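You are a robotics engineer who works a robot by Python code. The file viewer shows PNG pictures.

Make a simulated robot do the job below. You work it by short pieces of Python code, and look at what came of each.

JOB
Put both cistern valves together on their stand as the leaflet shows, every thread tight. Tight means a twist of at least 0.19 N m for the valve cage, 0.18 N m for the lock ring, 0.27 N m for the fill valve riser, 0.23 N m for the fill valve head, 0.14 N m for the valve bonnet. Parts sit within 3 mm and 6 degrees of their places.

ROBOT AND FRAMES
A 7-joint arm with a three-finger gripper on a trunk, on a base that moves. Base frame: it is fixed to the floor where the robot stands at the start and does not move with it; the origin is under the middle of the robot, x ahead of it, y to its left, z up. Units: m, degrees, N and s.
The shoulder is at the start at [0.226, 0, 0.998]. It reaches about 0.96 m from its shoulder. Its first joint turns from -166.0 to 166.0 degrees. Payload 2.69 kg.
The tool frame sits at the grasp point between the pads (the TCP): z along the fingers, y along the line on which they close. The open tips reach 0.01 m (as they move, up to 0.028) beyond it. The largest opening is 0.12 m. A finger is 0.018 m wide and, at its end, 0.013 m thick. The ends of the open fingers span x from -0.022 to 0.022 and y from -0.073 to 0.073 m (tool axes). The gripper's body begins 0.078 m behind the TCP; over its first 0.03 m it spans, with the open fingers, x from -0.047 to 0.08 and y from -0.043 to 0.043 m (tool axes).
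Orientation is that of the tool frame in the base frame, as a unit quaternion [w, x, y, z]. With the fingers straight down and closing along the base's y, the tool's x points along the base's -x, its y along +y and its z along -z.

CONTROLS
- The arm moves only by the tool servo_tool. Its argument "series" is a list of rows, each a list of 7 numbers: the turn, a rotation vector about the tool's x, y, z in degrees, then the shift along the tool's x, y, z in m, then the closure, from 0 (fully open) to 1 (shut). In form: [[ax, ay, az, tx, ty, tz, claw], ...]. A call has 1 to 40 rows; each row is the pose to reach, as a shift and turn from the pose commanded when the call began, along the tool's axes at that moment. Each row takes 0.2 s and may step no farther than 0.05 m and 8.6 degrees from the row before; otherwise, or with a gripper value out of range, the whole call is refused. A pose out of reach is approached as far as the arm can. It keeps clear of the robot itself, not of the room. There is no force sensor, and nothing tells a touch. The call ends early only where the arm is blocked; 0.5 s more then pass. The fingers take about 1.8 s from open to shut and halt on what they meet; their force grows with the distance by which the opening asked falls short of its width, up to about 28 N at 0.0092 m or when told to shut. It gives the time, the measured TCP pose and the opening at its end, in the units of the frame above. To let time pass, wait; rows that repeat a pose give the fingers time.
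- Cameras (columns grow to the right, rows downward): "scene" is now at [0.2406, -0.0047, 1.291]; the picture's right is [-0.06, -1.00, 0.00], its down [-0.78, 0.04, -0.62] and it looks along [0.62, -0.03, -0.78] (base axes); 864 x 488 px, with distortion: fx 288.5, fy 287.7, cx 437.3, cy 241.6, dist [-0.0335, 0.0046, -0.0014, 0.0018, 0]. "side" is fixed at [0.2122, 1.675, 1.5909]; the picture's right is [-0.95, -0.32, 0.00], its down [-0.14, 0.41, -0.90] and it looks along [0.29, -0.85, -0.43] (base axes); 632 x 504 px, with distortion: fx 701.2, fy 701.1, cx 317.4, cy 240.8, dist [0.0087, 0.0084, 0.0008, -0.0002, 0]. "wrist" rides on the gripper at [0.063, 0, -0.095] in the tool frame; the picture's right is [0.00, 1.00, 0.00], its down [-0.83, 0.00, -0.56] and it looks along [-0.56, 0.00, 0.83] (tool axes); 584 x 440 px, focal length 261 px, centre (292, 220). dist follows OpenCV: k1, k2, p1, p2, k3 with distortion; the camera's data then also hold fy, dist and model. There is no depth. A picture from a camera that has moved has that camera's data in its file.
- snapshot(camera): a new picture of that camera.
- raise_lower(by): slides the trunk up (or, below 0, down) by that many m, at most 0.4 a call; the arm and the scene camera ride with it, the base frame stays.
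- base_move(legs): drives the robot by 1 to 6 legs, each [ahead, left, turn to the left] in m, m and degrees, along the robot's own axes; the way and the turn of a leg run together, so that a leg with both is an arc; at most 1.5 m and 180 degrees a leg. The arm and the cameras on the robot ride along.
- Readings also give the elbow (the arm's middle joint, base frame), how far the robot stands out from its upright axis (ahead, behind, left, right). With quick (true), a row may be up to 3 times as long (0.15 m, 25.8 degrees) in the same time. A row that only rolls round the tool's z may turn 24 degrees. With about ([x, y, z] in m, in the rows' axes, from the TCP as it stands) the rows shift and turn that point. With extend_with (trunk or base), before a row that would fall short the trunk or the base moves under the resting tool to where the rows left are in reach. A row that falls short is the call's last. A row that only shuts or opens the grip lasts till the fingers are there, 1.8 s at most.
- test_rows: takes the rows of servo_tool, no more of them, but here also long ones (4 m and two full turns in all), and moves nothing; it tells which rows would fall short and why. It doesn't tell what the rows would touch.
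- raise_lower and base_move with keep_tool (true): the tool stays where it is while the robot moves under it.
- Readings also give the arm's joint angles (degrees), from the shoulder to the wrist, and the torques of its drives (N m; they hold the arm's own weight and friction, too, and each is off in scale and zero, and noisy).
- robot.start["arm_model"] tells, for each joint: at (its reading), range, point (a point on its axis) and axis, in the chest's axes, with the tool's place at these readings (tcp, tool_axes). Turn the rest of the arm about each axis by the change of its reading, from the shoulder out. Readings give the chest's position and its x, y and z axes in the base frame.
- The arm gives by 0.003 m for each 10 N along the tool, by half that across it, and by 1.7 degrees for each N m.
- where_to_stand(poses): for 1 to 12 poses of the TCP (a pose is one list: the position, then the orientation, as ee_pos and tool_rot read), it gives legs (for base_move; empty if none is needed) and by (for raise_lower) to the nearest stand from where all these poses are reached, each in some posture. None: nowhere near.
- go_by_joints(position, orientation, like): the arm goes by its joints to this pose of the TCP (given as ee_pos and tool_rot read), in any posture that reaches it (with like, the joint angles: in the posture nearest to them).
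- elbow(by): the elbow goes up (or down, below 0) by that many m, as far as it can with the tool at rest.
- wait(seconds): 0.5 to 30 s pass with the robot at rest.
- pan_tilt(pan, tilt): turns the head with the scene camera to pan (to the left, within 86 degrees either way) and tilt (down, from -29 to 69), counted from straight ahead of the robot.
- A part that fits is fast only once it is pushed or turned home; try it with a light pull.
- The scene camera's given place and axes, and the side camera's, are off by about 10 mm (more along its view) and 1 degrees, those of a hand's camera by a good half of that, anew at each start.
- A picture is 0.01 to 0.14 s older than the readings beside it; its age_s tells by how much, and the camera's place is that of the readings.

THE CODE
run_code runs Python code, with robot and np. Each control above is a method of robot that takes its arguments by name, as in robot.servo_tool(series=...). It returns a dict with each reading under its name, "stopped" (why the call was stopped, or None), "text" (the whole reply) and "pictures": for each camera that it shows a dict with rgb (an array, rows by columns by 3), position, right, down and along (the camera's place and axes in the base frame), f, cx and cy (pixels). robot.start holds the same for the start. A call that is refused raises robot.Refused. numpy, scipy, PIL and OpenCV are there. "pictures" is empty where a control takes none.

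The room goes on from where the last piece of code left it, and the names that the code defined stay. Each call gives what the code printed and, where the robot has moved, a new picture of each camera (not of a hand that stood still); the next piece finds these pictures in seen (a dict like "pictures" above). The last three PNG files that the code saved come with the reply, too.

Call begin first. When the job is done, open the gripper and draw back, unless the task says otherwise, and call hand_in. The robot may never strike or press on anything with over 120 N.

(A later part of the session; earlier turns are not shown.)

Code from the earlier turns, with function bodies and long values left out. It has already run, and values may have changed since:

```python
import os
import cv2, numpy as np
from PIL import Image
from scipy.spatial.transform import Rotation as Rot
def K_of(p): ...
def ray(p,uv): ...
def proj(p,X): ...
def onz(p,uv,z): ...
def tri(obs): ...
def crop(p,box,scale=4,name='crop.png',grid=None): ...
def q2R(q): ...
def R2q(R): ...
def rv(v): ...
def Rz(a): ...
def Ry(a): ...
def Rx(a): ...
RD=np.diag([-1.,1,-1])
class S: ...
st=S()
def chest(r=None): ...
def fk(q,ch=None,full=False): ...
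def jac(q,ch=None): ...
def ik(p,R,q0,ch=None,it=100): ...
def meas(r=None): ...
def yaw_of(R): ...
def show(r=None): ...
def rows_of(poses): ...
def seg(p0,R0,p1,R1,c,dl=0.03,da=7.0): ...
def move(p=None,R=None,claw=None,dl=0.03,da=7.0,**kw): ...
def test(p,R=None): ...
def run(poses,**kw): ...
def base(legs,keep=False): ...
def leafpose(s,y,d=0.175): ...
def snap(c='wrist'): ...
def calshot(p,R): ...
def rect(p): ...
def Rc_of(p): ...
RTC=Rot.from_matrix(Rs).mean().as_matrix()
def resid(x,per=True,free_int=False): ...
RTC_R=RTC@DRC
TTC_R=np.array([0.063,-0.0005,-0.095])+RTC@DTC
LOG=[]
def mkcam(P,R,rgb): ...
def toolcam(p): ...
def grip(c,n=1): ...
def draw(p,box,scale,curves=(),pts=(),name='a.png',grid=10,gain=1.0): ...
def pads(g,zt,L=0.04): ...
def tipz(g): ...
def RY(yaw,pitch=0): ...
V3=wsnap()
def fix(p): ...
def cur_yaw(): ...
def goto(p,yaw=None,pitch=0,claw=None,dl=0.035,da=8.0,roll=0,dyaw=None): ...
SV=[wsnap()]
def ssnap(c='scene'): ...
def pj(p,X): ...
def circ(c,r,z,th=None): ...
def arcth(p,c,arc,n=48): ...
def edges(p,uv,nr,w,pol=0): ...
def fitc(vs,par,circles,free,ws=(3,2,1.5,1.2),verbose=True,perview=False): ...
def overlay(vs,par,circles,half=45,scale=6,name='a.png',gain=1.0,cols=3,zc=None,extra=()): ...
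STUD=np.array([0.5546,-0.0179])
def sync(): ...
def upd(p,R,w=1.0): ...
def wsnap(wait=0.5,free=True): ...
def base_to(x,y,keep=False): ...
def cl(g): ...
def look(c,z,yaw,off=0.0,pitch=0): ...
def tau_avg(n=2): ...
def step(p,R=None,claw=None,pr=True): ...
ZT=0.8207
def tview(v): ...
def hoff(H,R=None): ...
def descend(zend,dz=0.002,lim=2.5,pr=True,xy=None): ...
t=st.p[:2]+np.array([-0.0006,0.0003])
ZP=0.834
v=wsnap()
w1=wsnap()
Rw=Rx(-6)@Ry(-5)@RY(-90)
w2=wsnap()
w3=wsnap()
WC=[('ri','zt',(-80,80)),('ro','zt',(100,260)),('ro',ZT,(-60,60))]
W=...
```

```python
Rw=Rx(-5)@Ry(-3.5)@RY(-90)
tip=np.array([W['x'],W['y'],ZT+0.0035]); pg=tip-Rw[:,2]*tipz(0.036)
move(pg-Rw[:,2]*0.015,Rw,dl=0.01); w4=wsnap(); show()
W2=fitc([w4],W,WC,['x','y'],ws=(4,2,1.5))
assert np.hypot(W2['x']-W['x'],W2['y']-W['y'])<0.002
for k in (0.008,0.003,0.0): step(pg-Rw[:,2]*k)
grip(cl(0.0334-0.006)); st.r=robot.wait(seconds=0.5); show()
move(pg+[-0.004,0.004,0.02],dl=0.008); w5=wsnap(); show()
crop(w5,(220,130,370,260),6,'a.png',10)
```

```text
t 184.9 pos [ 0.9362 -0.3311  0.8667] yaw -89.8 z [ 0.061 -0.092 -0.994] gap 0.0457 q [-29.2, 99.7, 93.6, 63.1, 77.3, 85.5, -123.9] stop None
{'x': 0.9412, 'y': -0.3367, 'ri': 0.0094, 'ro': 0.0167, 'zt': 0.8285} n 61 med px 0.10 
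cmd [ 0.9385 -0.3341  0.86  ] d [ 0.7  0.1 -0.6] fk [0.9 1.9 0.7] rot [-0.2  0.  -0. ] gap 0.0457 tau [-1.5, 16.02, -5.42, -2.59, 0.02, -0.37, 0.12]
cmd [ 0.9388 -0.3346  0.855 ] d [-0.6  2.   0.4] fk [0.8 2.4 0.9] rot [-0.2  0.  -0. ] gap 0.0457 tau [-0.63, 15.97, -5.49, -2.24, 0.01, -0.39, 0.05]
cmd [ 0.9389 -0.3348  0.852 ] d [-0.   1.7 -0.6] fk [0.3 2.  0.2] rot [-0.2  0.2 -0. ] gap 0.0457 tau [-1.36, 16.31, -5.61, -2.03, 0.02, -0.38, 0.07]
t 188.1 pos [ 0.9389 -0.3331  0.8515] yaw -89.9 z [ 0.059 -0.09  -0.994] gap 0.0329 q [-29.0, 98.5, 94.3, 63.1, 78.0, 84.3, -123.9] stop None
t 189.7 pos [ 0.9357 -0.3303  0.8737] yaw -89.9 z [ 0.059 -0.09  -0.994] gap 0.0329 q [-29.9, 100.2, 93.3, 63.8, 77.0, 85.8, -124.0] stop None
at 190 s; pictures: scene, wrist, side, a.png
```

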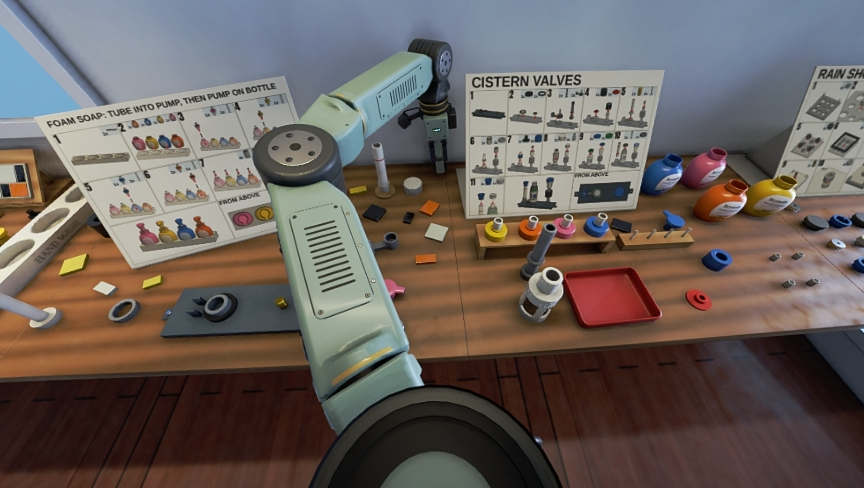

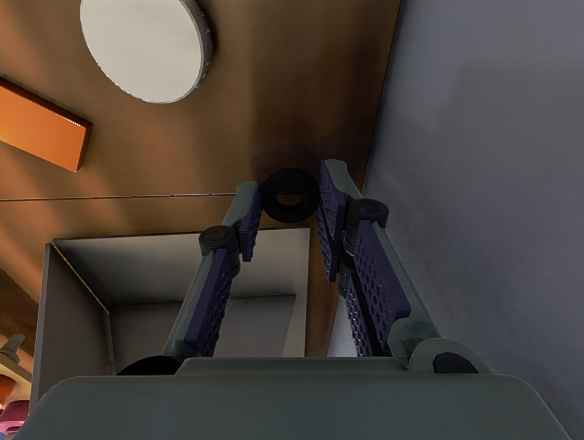

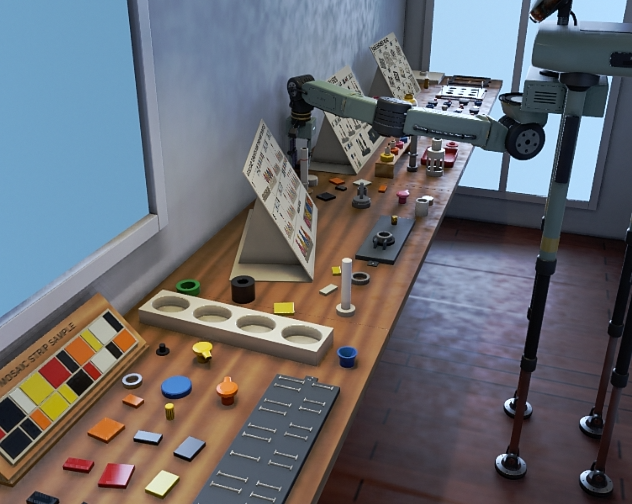

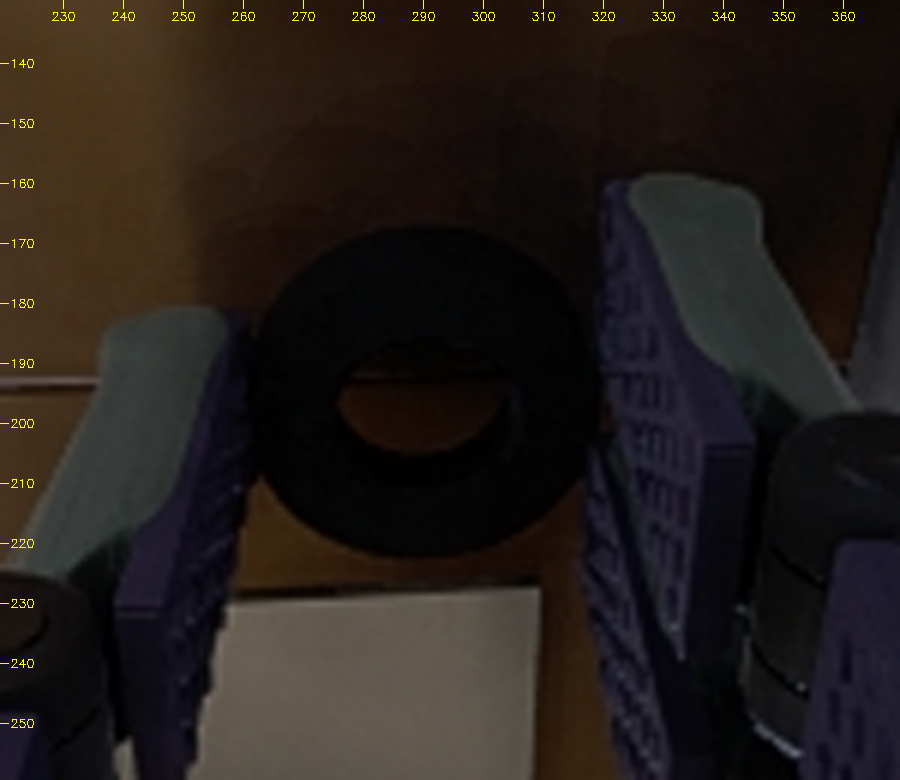

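```python
move([0.905,-0.305,0.95],dl=0.015); move([0.88,-0.30,1.0],dl=0.02); move([0.78,-0.29,1.04],dl=0.03)
move([0.60,-0.10,0.98],dl=0.03); show()
def tview(v,Rg=None):
    Rg=RD if Rg is None else Rg
    return mkcam(Rg@TTC_R,Rg@RTC_R,v['rgb'])
move([STUD[0],STUD[1]-0.04,0.90],dl=0.02); va=wsnap(); show()
def stud_fit(vs,c,free=('x','y')):
    return fitc(vs,dict(x=c[0],y=c[1],r=0.0078,zc=0.853),[('r','zc',(95,265)),('r',ZP,(-50,50))],list(free),ws=(4,2,1.5))
S1_=stud_fit([va],STUD+[0.0005,-0.001])
off0=np.array([W['x'],W['y'],W['zt']])-pg
HC=[('ri','zt',(-70,70)),('ro','zt',(135,225)),('ro',lambda P:P['zt']-0.0076,(-50,50))]
H=fitc([tview(va,Rw)],dict(x=off0[0],y=off0[1],zt=off0[2],ri=W['ri'],ro=W['ro']),HC,['x','y'],ws=(4,2,1.5)); print(off0)
a=overlay([va],S1_,[('r','zc',(95,265)),('r',ZP,(-50,50))],half=40,scale=8,gain=1.5,name=None)
b=overlay([tview(va,Rw)],H,HC,half=40,scale=8,gain=1.8,name=None)
Image.fromarray(np.hstack([a,b])).save('a.png')
```

```text
t 195.8 pos [ 0.5978 -0.1016  0.9789] yaw -89.9 z [ 0.059 -0.09  -0.994] gap 0.0329 q [-96.7, 101.3, 66.0, 122.1, 64.4, 97.8, -121.4] stop None
t 198.0 pos [ 0.5531 -0.0566  0.8998] yaw -89.8 z [ 0.059 -0.09  -0.994] gap 0.0329 q [-107.6, 93.3, 73.9, 129.0, 73.7, 95.0, -113.7] stop None
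{'x': 0.5548, 'y': -0.0169, 'r': 0.0078, 'zc': 0.853} n 36 med px 0.48 
{'x': 0.0018, 'y': -0.0022, 'zt': np.float64(-0.0235), 'ri': 0.0094, 'ro': 0.0167} n 45 med px 0.22 
[ 0.0017 -0.0024 -0.0235]
at 198 s; pictures: scene, wrist, side, a.png
```

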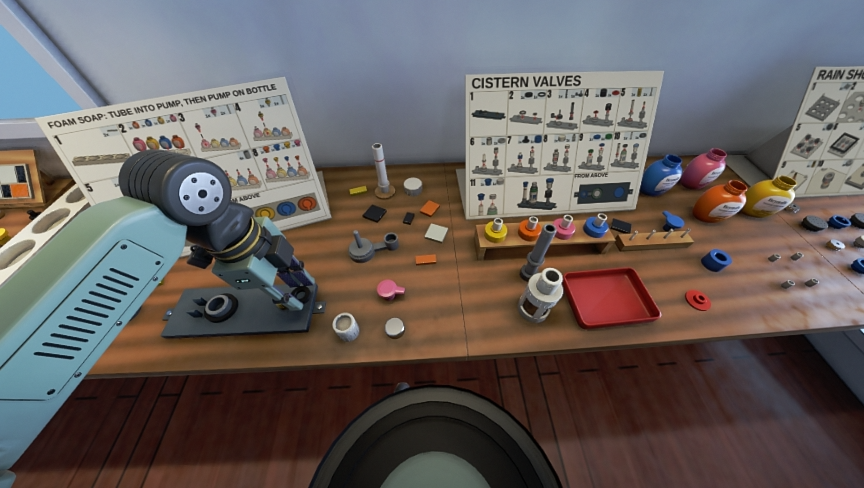

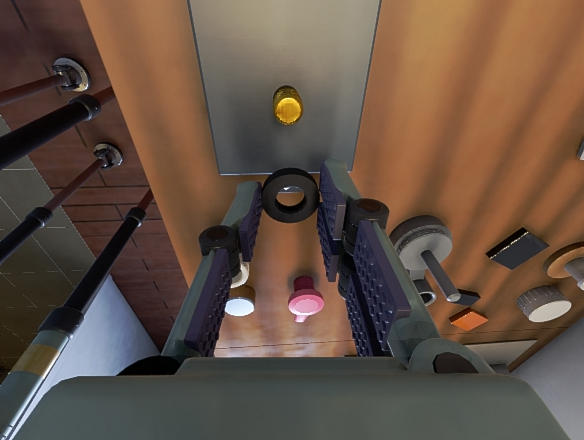

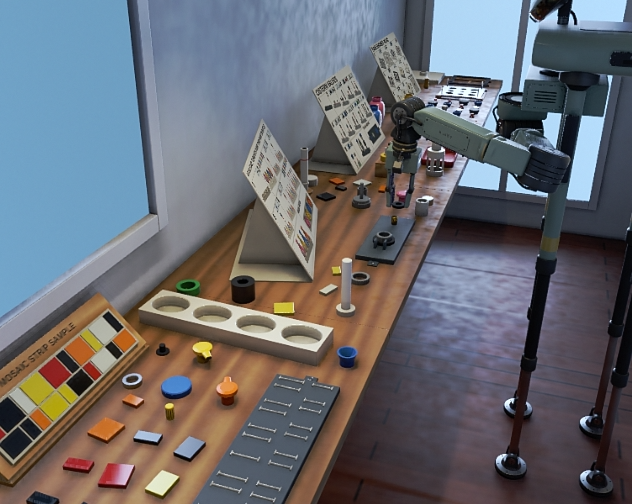

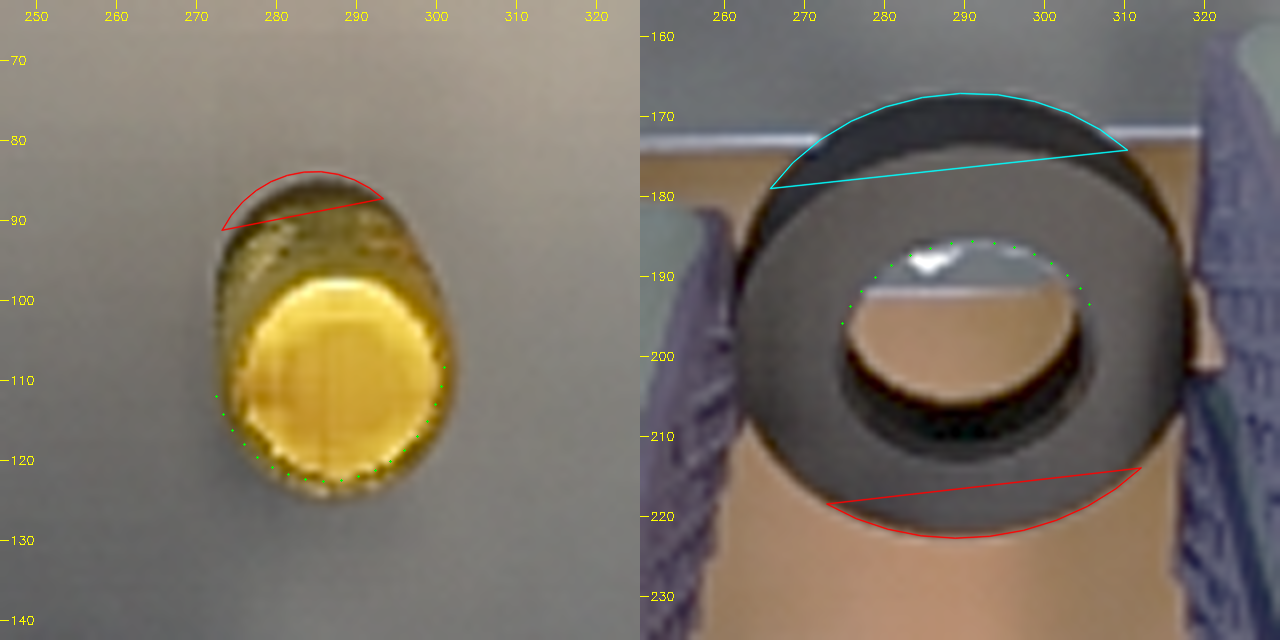

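```python
ST=fitc([SV[0],SV[2],va],dict(x=0.5548,y=-0.0178,rt=0.0067,zt=0.8555),[('rt','zt','all',-1)],['x','y','rt','zt'],ws=(3,2,1.5),perview=True)
S1_=fitc([va],ST,[('rt','zt','all',-1)],['x','y'],ws=(3,2,1.5))
t=np.array([S1_['x']-H['x'],S1_['y']-H['y']])
move([t[0],t[1],0.8885],dl=0.01); vb=wsnap()
held=vb['tcp'][0][:2]+[H['x'],H['y']]; print('held',held)
a=overlay([va,vb],S1_,[('rt','zt','all')],half=35,scale=9,gain=1.5)
```

```text
{'x': 0.5552, 'y': -0.0173, 'rt': 0.0064, 'zt': 0.8534} n 144 med px 0.18 [[-0.0, 0.0, 0.1], [-0.3, 0.2, 0.0], [0.4, -0.6, -0.1]]
{'x': 0.5556, 'y': -0.0178, 'rt': 0.0064, 'zt': 0.8534} n 48 med px 0.18 
held [ 0.5545 -0.0179]
at 200 s; pictures: scene, wrist, side, a.png
```

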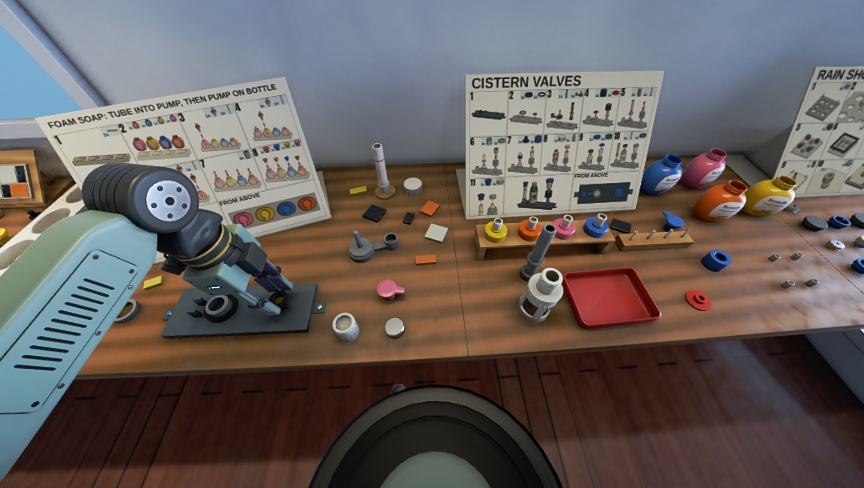

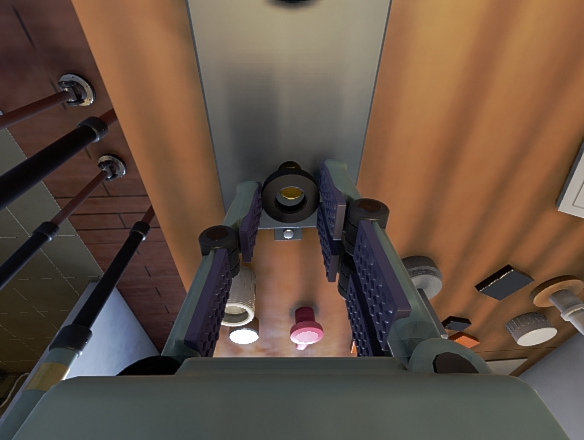

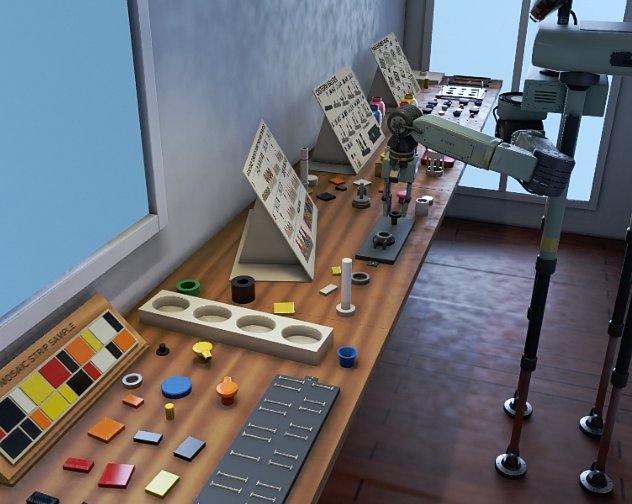

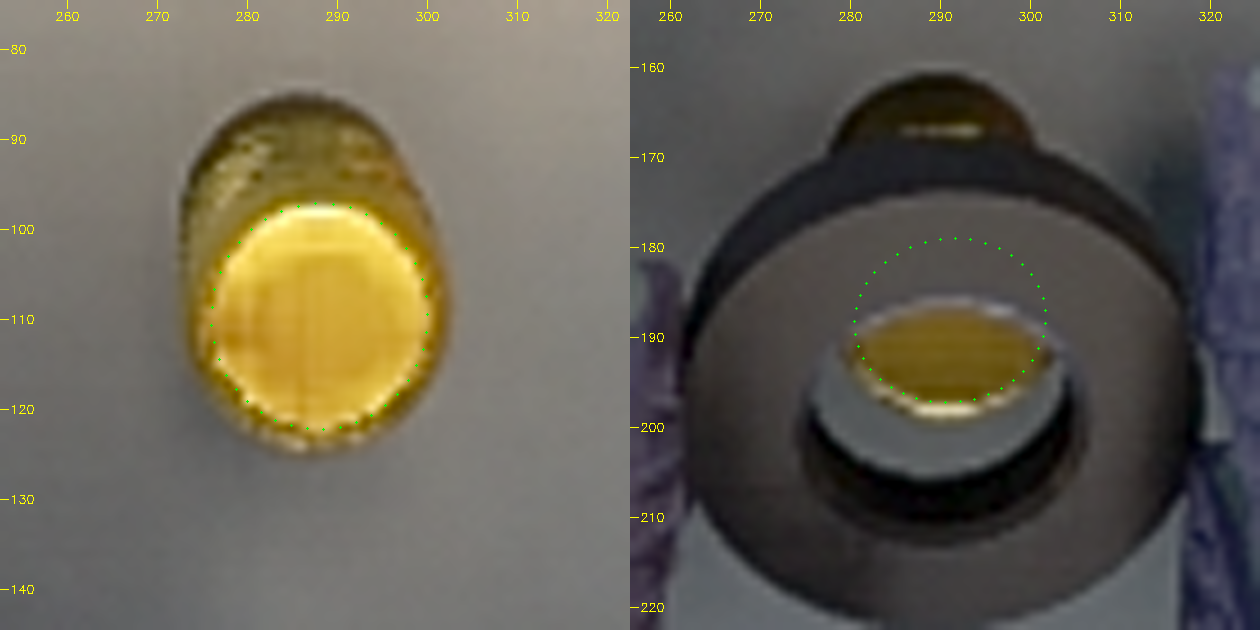

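```python
z=descend(0.863,dz=0.003,xy=st.p[:2]+[0.0007,0.0])
if z<0.868:
    move([st.p[0],st.p[1],z+0.0005]); grip(cl(0.048)); move([st.p[0],st.p[1],0.92],dl=0.015); v=wsnap()
    crop(v,(220,100,370,250),6,'a.png',10)
```

```text
cmd [ 0.5542 -0.0157  0.8856] d [-1.5  0.5  1.6] fk [ 0.3 -0.2  1.6] rot [-0.1  0.1 -0.1] gap 0.0329 tau [-0.6, 9.61, -5.55, -1.79, -0.08, -0.44, 0.09]
cmd [ 0.5542 -0.0157  0.8826] d [-0.5  0.5  0.9] fk [0.  0.3 1.5] rot [ 0. -0.  0.] gap 0.0329 tau [-1.46, 9.12, -5.02, -1.52, 0.01, -0.24, 0.12]
cmd [ 0.5542 -0.0157  0.8796] d [-1.3  1.2  1.8] fk [ 0.5 -0.4  1.1] rot [0.1 0.1 0. ] gap 0.0329 tau [-1.0, 8.91, -4.81, -0.46, -0.39, -0.31, 0.14]
cmd [ 0.5542 -0.0157  0.8766] d [-1.3  1.1  4.4] fk [-1.   0.2  3.3] rot [ 0.2 -0.2  0.2] gap 0.0329 tau [-1.02, 7.6, -2.7, 0.35, -0.49, -0.21, 0.14]
contact: z meas 0.8810
at 202 s; pictures: scene, wrist, side
```

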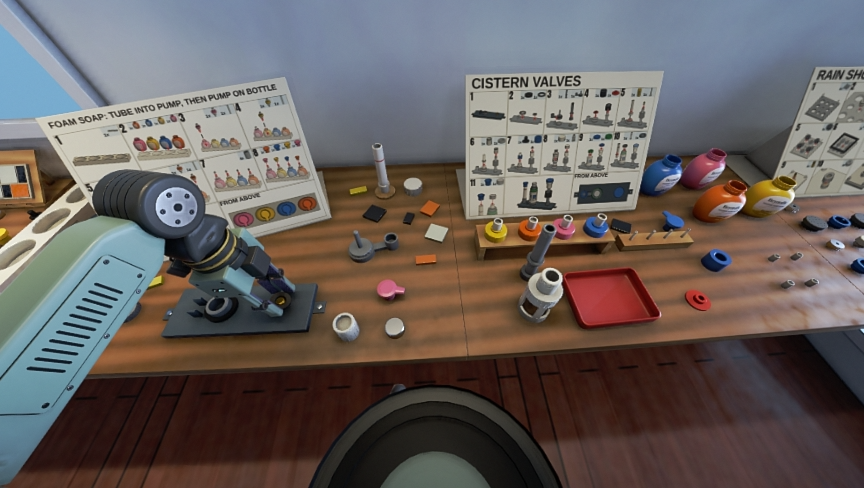

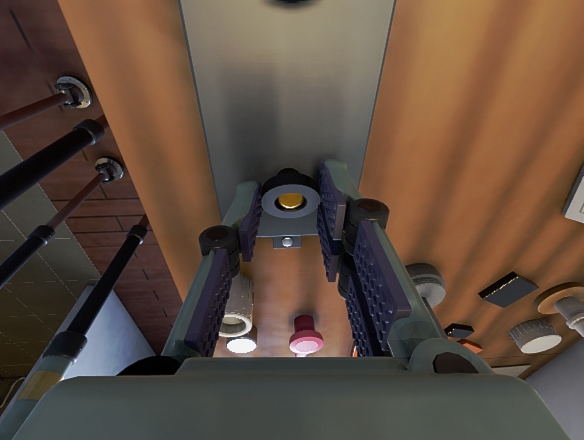

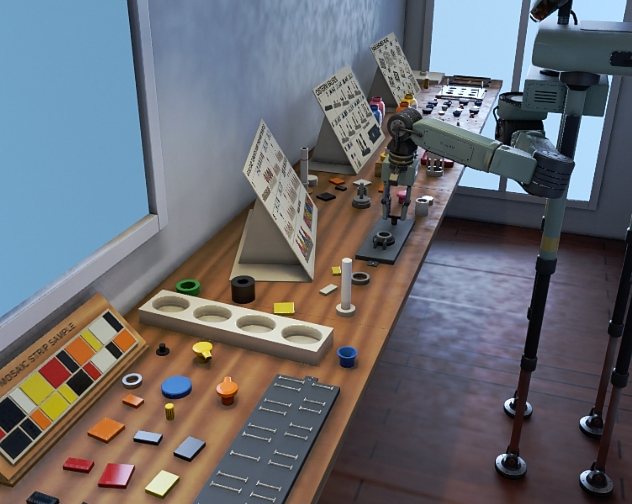

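```python
v=wsnap(free=False); draw(v,(240,140,340,240),10,[circ((0.5553,-0.0178),0.0064,0.8534)],name='a.png',gain=1.6)
```

```text
at 203 s; pictures: scene, wrist, side, a.png
```

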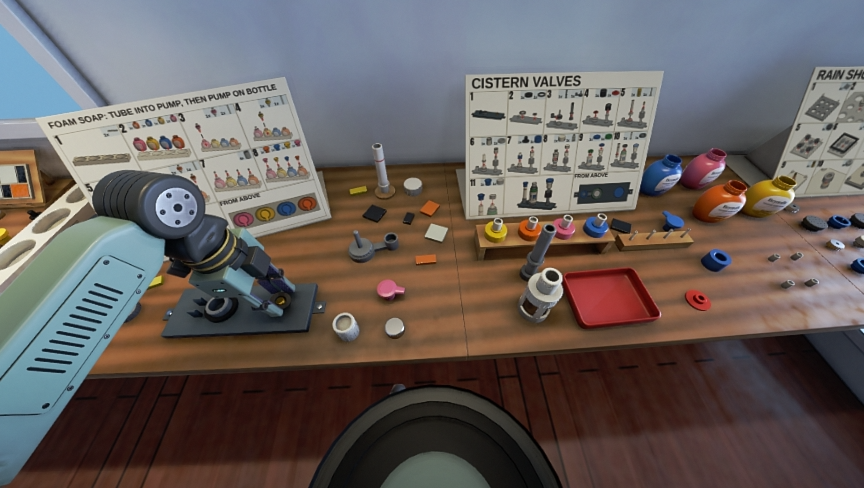

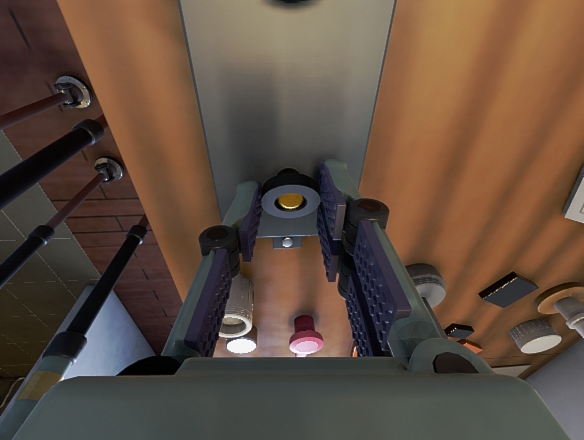

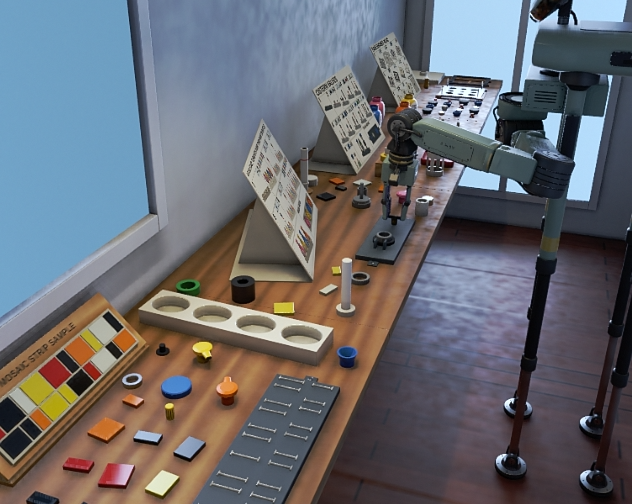

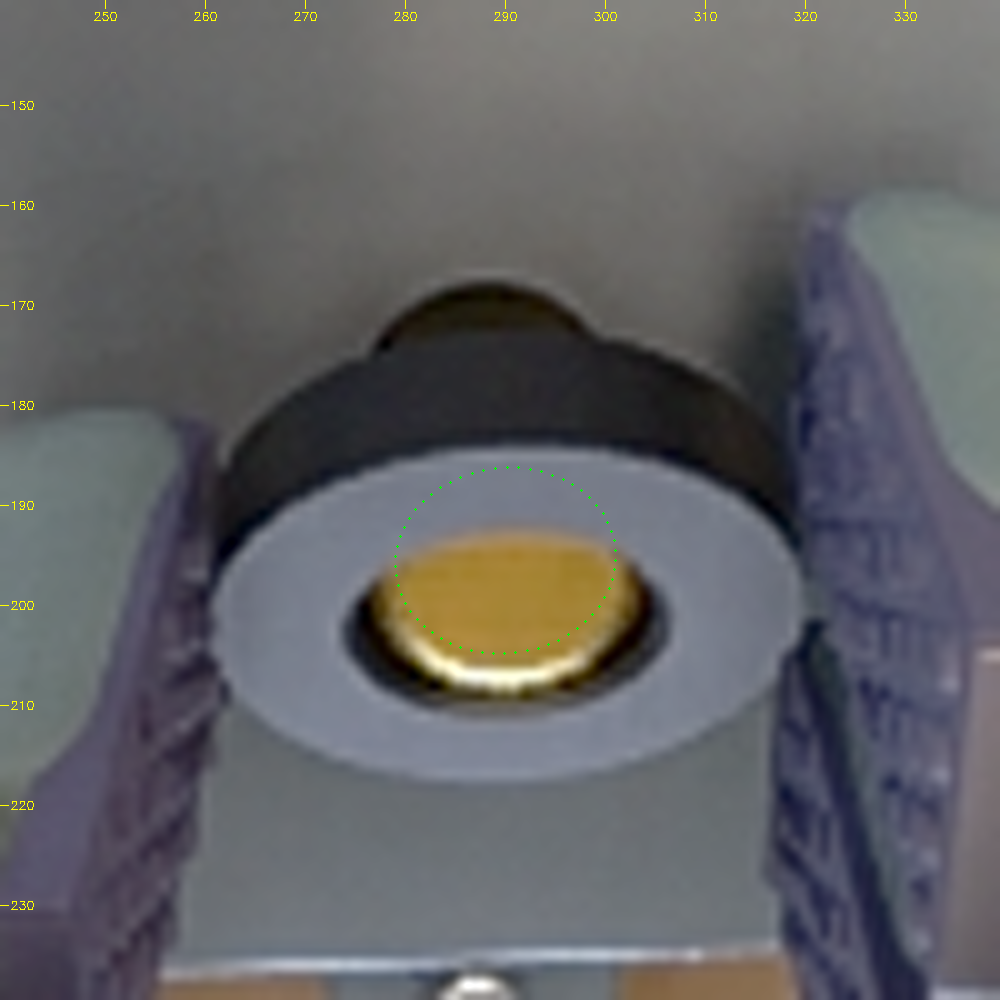

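```python
ims=[]
p0=st.p.copy()
for dy,z in [(0.0005,0.880),(0.0015,0.880),(0.0025,0.880)]:
    step([p0[0],p0[1]+dy,z]); v=wsnap(free=False); ims.append(draw(v,(250,150,330,230),7,name=None,gain=1.6))
Image.fromarray(np.hstack(ims)).save('a.png')
```

```text
cmd [ 0.5542 -0.0152  0.88  ] d [-0.7 -0.9  0.5] fk [-1.  -0.5  0.3] rot [-0.1  0.1  0.2] gap 0.0329 tau [-0.49, 9.73, -5.73, -1.51, -0.5, -0.06, 0.14]
cmd [ 0.5542 -0.0142  0.88  ] d [-0.6 -1.9  0.6] fk [-1.1 -1.3 -0.3] rot [-0.1 -0.1  0. ] gap 0.0329 tau [-1.53, 9.42, -5.66, -3.06, 0.5, -0.03, 0.16]
cmd [ 0.5542 -0.0132  0.88  ] d [-0.6 -2.8  0.7] fk [-0.9 -2.4 -0. ] rot [-0.2 -0.1 -0.1] gap 0.0329 tau [-2.87, 9.72, -5.82, -4.73, 1.4, 0.12, 0.13]
at 205 s; pictures: scene, wrist, side, a.png
```

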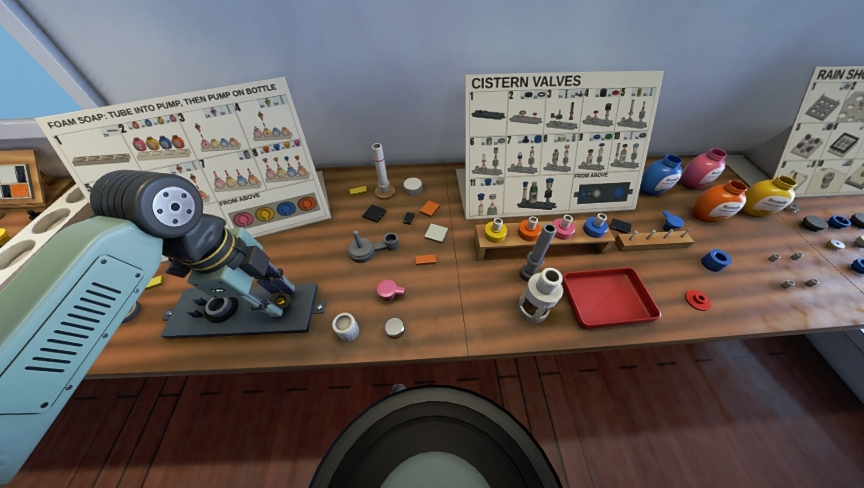

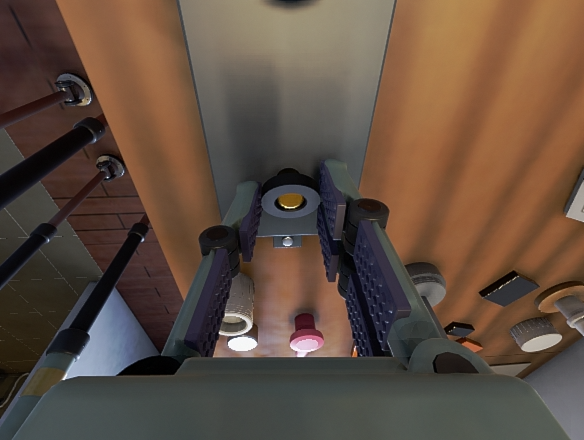

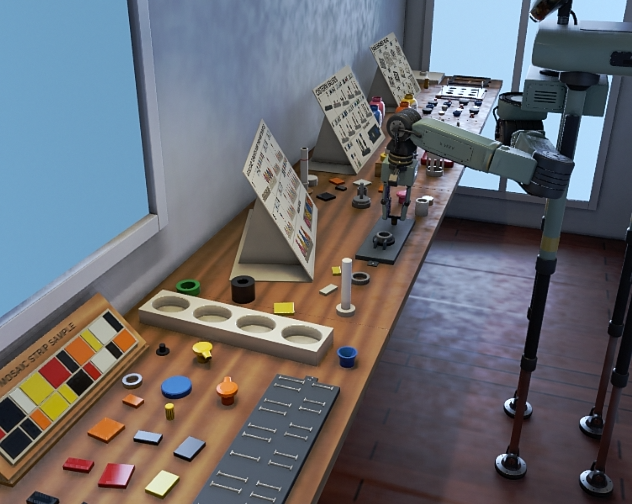

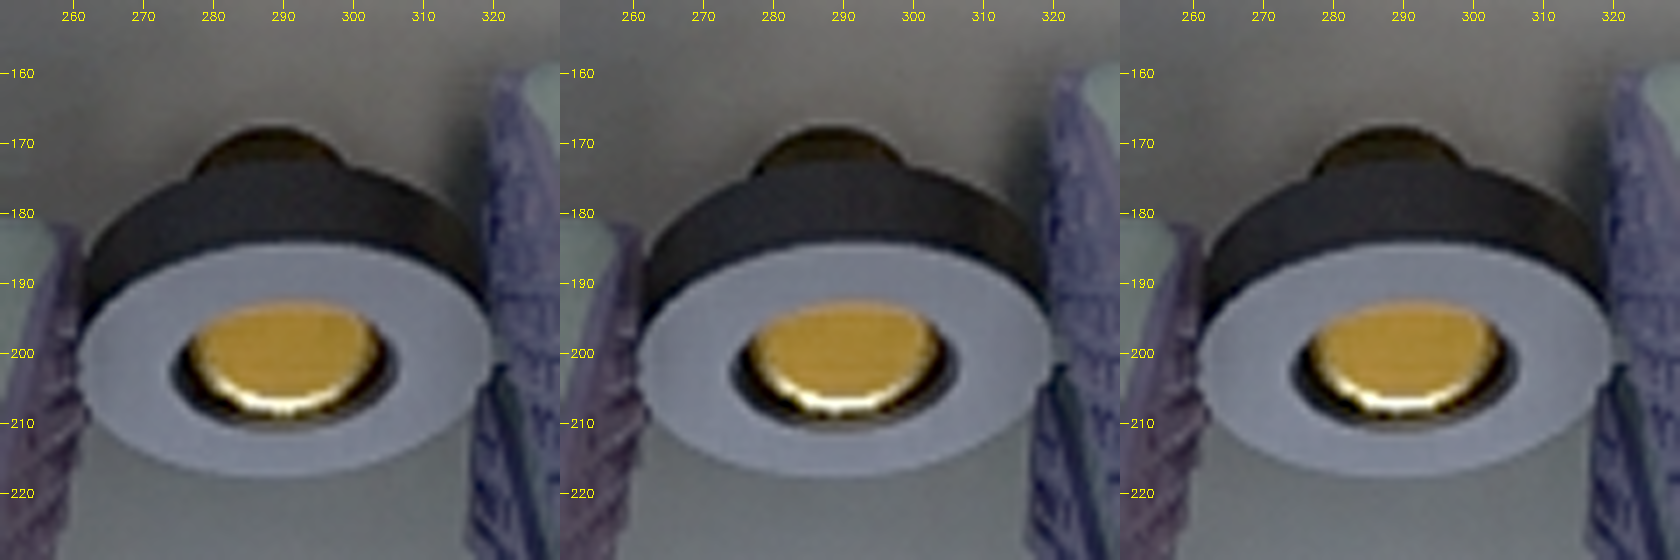

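```python
step([p0[0],p0[1]+0.0003,0.881]); move([p0[0],p0[1]+0.0003,0.91],dl=0.006)
move([0.66,0.0,0.90],Rx(4)@RY(-90),dl=0.03)
move([0.66,0.0,0.862],dl=0.01)
z=descend(0.848,dz=0.002,lim=2.0)
move([st.p[0],st.p[1],z]); grip(cl(0.048)); 
goto([0.66,0.0,0.90],-90,dl=0.015); va=wsnap(); crop(va,(220,100,370,250),6,'a.png',10); show()
```

```text
cmd [ 0.5542 -0.0154  0.881 ] d [-0.6 -0.7 -0.2] fk [-0.6 -0.4 -1.6] rot [ 0.  -0.   0.2] gap 0.0329 tau [-0.71, 10.23, -6.56, -1.47, -0.24, -0.38, 0.07]
cmd [0.66 0.   0.86] d [-0.6  0.6  0.6] fk [-0.6  0.4  1.1] rot [-0.   0.1  0.2] gap 0.0329 tau [-1.06, 10.79, -6.25, -1.54, 0.28, -0.15, 0.06]
cmd [0.66  0.    0.858] d [-2.   0.4  0.7] fk [-0.7  0.9  1.3] rot [-0.   0.1  0.2] gap 0.0329 tau [-1.09, 11.0, -6.32, -1.6, 0.17, -0.08, 0.08]
cmd [0.66  0.    0.856] d [-2.1  0.4  2.5] fk [-0.9  1.4  3.3] rot [ 0.1 -0.   0.2] gap 0.0329 tau [-1.1, 9.13, -4.62, -1.36, 0.15, -0.37, 0.12]
contact: z meas 0.8585
t 213.4 pos [ 0.6583 -0.0013  0.9019] yaw -90.0 z [ 0.001  0.001 -1.   ] gap 0.0483 q [-90.9, 97.8, 79.9, 107.0, 79.6, 97.1, -107.7] stop None
at 213 s; pictures: scene, wrist, side, a.png
```

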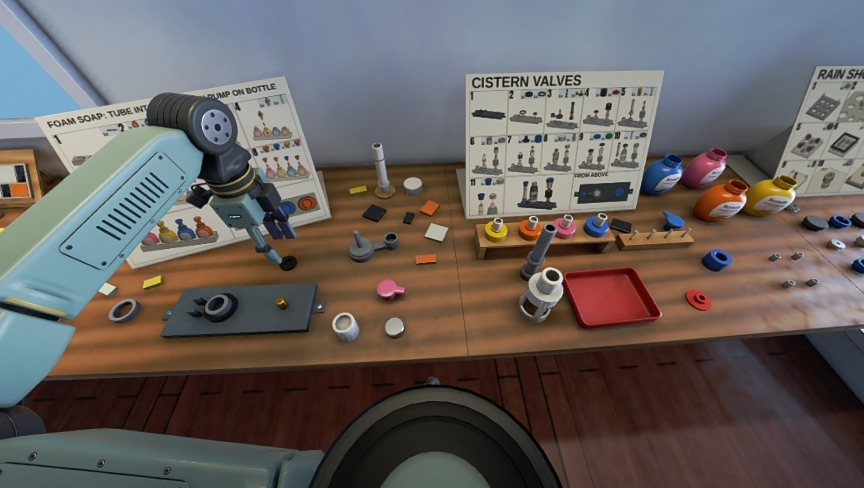

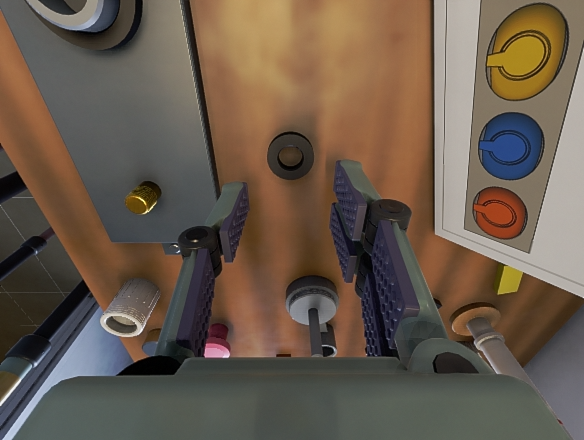

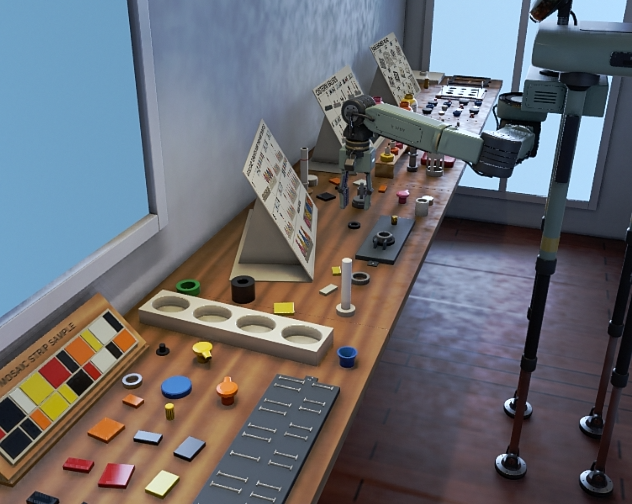

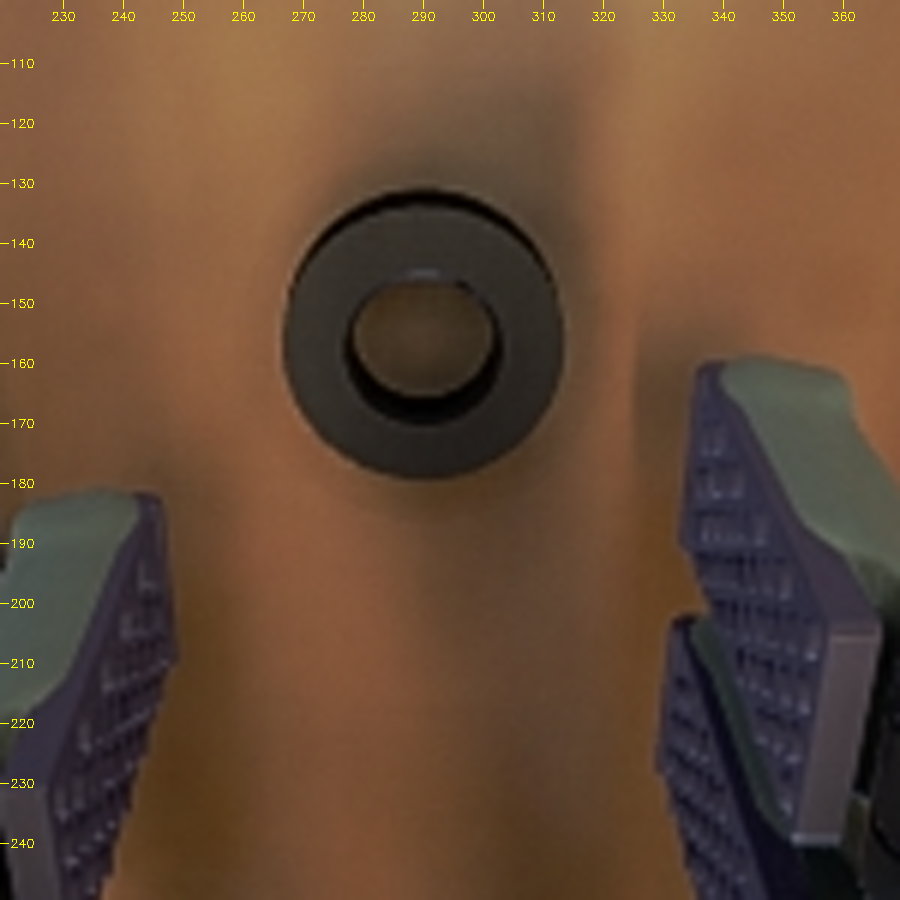

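```python
st.var=0.0008**2; st.last=st.p.copy()
def sync():
    st.p,st.R=meas(); st.n=1; st.var=0.0008**2; st.last=st.p.copy()
def upd(p,R,w=1.0):
    dist=np.linalg.norm(st.p-st.last); st.var+=(0.003*dist)**2+0.0001**2
    rm=0.0008**2/w; a=st.var/(st.var+rm); st.var*=1-a
    st.n+=w; b=max(w/st.n,0.08*w)
    st.p=st.p+a*(p-st.p); st.R=Rot.from_rotvec(b*Rot.from_matrix(R@st.R.T).as_rotvec()).as_matrix()@st.R; st.last=st.p.copy()
TC0=np.array([0.063,-0.0005,-0.095])
def wsnap(wait=0.5,free=True):
    if wait: st.r=robot.wait(seconds=wait)
    p=robot.snapshot(camera='wrist')['pictures']['wrist']
    Rc=Rc_of(p); R1=Rc@RTC.T; p1=p['position']-R1@TC0
    p2,R2=meas()
    R=Rot.from_matrix([R1,R2]).mean([0.7,0.3]).as_matrix(); t=0.67*p1+0.33*p2
    cmd=(st.p.copy(),st.R.copy())
    if free and np.linalg.norm(t-st.p)<0.0035:
        vp=st.var+(0.003*np.linalg.norm(st.p-st.last))**2+0.0004**2
        wc=0.00042**2/(0.00042**2+vp); wr=0.4*min(1,st.n/5)
        t0,R0=t,R
        t=(1-wc)*t+wc*st.p; R=Rot.from_matrix([R,st.R]).mean([1-wr,wr]).as_matrix()
        upd(t0,R0,2.0)
    c=mkcam(t+R@TTC_R,R@RTC_R,p['rgb']); c.update(tcp=(t,R),gap=st.r['finger_gap'],q=st.r['joint angles'],cmd=cmd,m1=(p1,R1),m2=(p2,R2),chest=chest(),base=st.r['robot x, y, heading'],tau=st.r['joint torques'],t=st.r['time'])
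    LOG.append(c); return c
def orbit(p,yaws,common=True):
    """views from one TCP place, rolling only; they share the mean position"""
    vs=[]
    goto(p,yaws[0]); vs.append(wsnap())
    for a,b in zip(yaws[:-1],yaws[1:]):
        goto(st.p,dyaw=b-a); vs.append(wsnap())
    if common:
        t=np.mean([0.67*v['m1'][0]+0.33*v['m2'][0] for v in vs],0)
        zax=np.mean([v['tcp'][1][:,2] for v in vs],0); zax/=np.linalg.norm(zax)
        for v in vs:
            R=v['tcp'][1]; R=Rot.from_rotvec(np.cross(R[:,2],zax)).as_matrix()@R
            v.update(mkcam(t+R@TTC_R,R@RTC_R,v['rgb'])); v['tcp']=(t,R)
    return vs
move([0.66,0,0.92]); grip(cl(0.07))
ov=orbit([STUD[0],STUD[1],0.895],[-90,-180,-270,-360]); show()
ST=fitc(ov,dict(x=0.5553,y=-0.0172,r=0.0077,zc=0.853),[('r','zc',(95,265),0)],['x','y','r','zc'],ws=(3,2,1.5),perview=False)
overlay(ov,ST,[('r','zc','all'),('r',ZP,(-80,80))],half=28,scale=9,gain=1.4,cols=4)
for v in ov: print(v['m1'][0],v['m2'][0],v['q'])
```

```text
t 226.3 pos [ 0.5543 -0.018   0.8955] yaw 0.3 z [ 0.004  0.002 -1.   ] gap 0.0706 q [-106.3, 92.8, 75.3, 125.3, 79.2, 100.1, 159.2] stop None
{'x': 0.5549, 'y': -0.0178, 'r': 0.007, 'zc': 0.8554} n 92 med px 0.31 
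[ 0.5515 -0.0189  0.895 ] [ 0.5535 -0.0172  0.8957] [-107.1, 96.1, 76.2, 125.1, 77.1, 97.4, -109.7]
[ 0.5551 -0.0195  0.8952] [ 0.5547 -0.019   0.8939] [-106.4, 95.1, 75.8, 124.8, 77.5, 98.6, -20.4]
[ 0.5544 -0.0189  0.8952] [ 0.5533 -0.0183  0.8948] [-107.1, 97.1, 77.3, 125.1, 77.0, 96.2, 70.3]
[ 0.5542 -0.0186  0.8961] [ 0.5543 -0.018   0.8955] [-106.3, 92.8, 75.3, 125.3, 79.2, 100.1, 159.2]
at 226 s; pictures: scene, wrist, side
```

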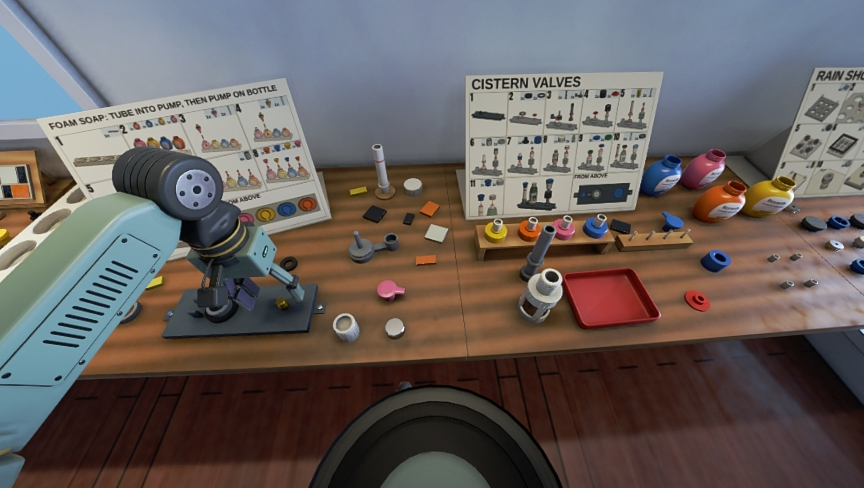

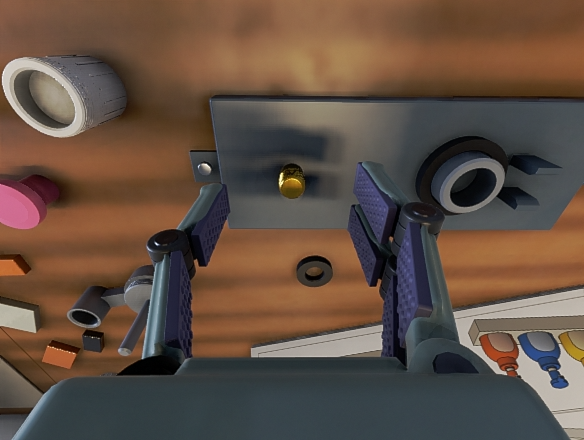

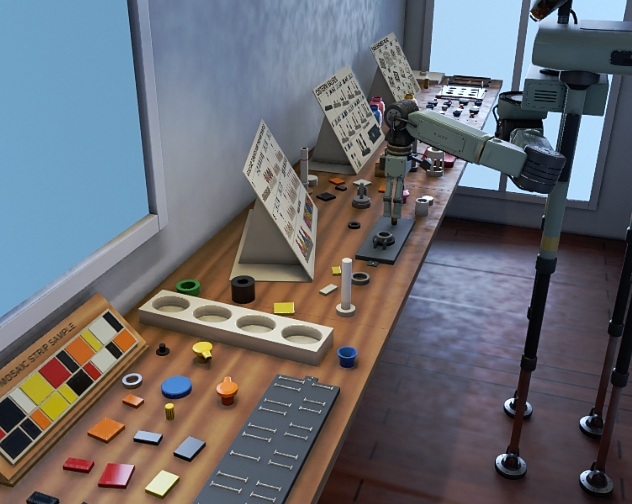

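```python
im=overlay(ov,ST,[('r','zc','all'),('r',ZP,(-80,80))],half=26,scale=9,gain=1.4,cols=4,name='o1.png'); print(im.shape, os.listdir('.'))
```

```text
(468, 1872, 3) ['now.json', '.link', '.new', 'a.png', '.mark', 'c.png', '.shown', 'o1.png', 'printed.txt', 'pics', 'b.png']
at 226 s; pictures: o1.png
```

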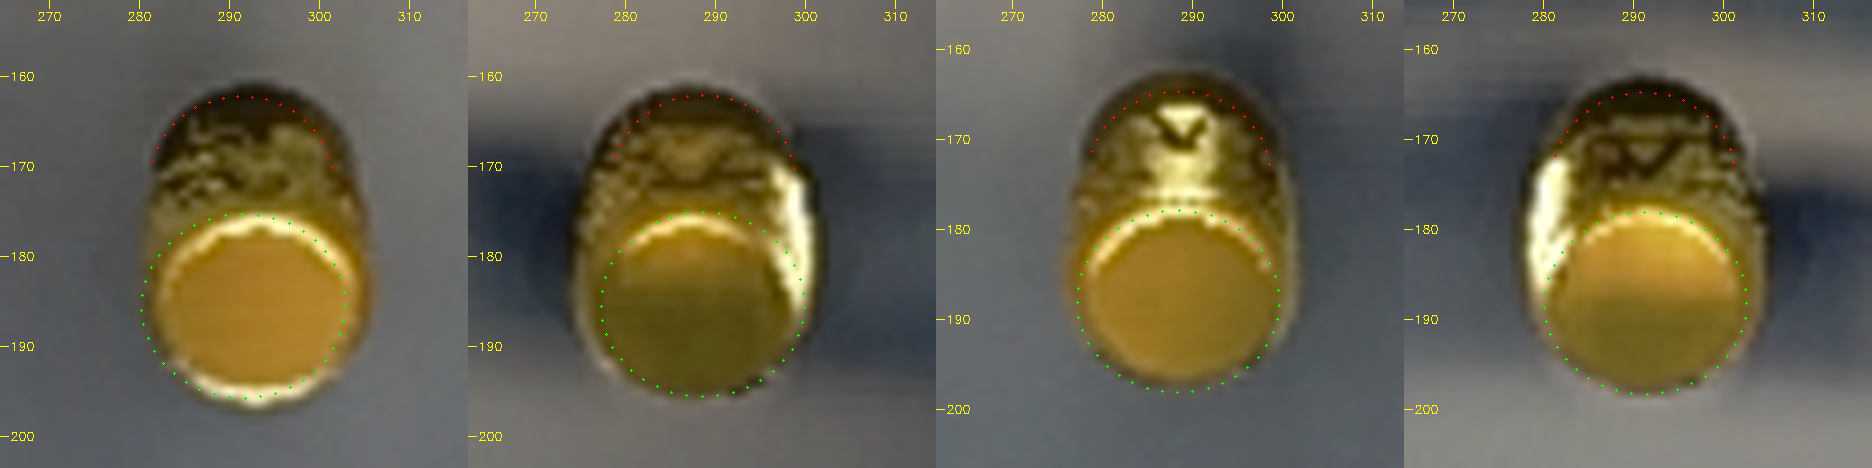

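```python
tc=mkcam(TTC_R,RTC_R,None)
r_=ray(tc,(290.2,186.6)); s_=-TTC_R[0]/r_[0]; print('axis hit',TTC_R+s_*r_,'stud top',np.mean([v['tcp'][0][2] for v in ov])-(TTC_R+s_*r_)[2])
TSIG=np.array([0.35,0.22,0.13,0.42,0.09,0.08,0.04])
def force(tau,tau0,tip=0.028,q=None):
    p,R,pts,axs=fk(st.r['joint angles'] if q is None else q,None,True)
    Jv=np.cross(axs,p+R[:,2]*tip-pts)
    A=-Jv[:6]/TSIG[:6,None]; b=(np.array(tau)-tau0)[:6]/TSIG[:6]
    return np.linalg.lstsq(A,b,rcond=None)[0]
def baseline(n=3,dz=0.0007):
    """torque baseline, taken while stepping down onto the present pose"""
    p=st.p.copy(); T=[]
    move(p+[0,0,n*dz+dz],dl=0.005)
    for k in range(n,-1,-1):
        move(p+[0,0,k*dz]); 
        if k<n: T.append(st.r['joint torques'])
    T.append(robot.wait(seconds=0.5)['joint torques'])
    st.tau0=np.mean(T,0); return st.tau0
def fstep(p,R=None,claw=None,tip=0.028,pr=True):
    move(p,R,claw,dl=0.004,da=4)
    m=meas(); d=(m[0]-st.p)*1e3; F=force(st.r['joint torques'],st.tau0,tip)
    a=np.degrees(Rot.from_matrix(m[1]@st.R.T).as_rotvec())
    if pr: print('cmd',st.p.round(4),'z %.4f'%m[0][2],'d',d.round(1),'F',F.round(1),'rot',a.round(1),'gap',st.r['finger_gap'],'t7',st.r['joint torques'][6])
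    return F,d
def fdescend(zend,dz=0.001,fmax=2.5,tip=0.028,xy=None,pr=True,flat=6):
    xy=st.p[:2].copy() if xy is None else np.array(xy)
    while st.p[2]>zend+1e-5:
        F,d=fstep([xy[0],xy[1],max(zend,st.p[2]-dz)],tip=tip,pr=pr)
        if F[2]>fmax or np.hypot(F[0],F[1])>flat:
            print('force stop at z %.4f'%st.r['ee_pos'][2],F.round(1)); return False
    return True
c=np.array([0.66,0.0])
goto([0.66,0,0.91],0,claw=cl(0.05))
vs=orbit([0.66,0.0,0.89],[0,90,180],common=False)
W=fitc(vs,dict(W,x=0.6595,y=0.003),WC,['x','y','zt'],ws=(6,3,2,1.5),perview=True)
overlay(vs,W,WC,half=35,scale=8,gain=1.8,name='o2.png')
```

```text
axis hit [0.     0.0001 0.0405] stud top 0.8547850414367236
{'x': 0.659, 'y': 0.0052, 'ri': 0.0094, 'ro': 0.0167, 'zt': 0.8293} n 191 med px 0.18 [[0.3, 0.4, -1.7], [-0.1, -0.0, -2.0], [-0.1, -0.5, -2.0]]
at 234 s; pictures: scene, wrist, side, o2.png
```

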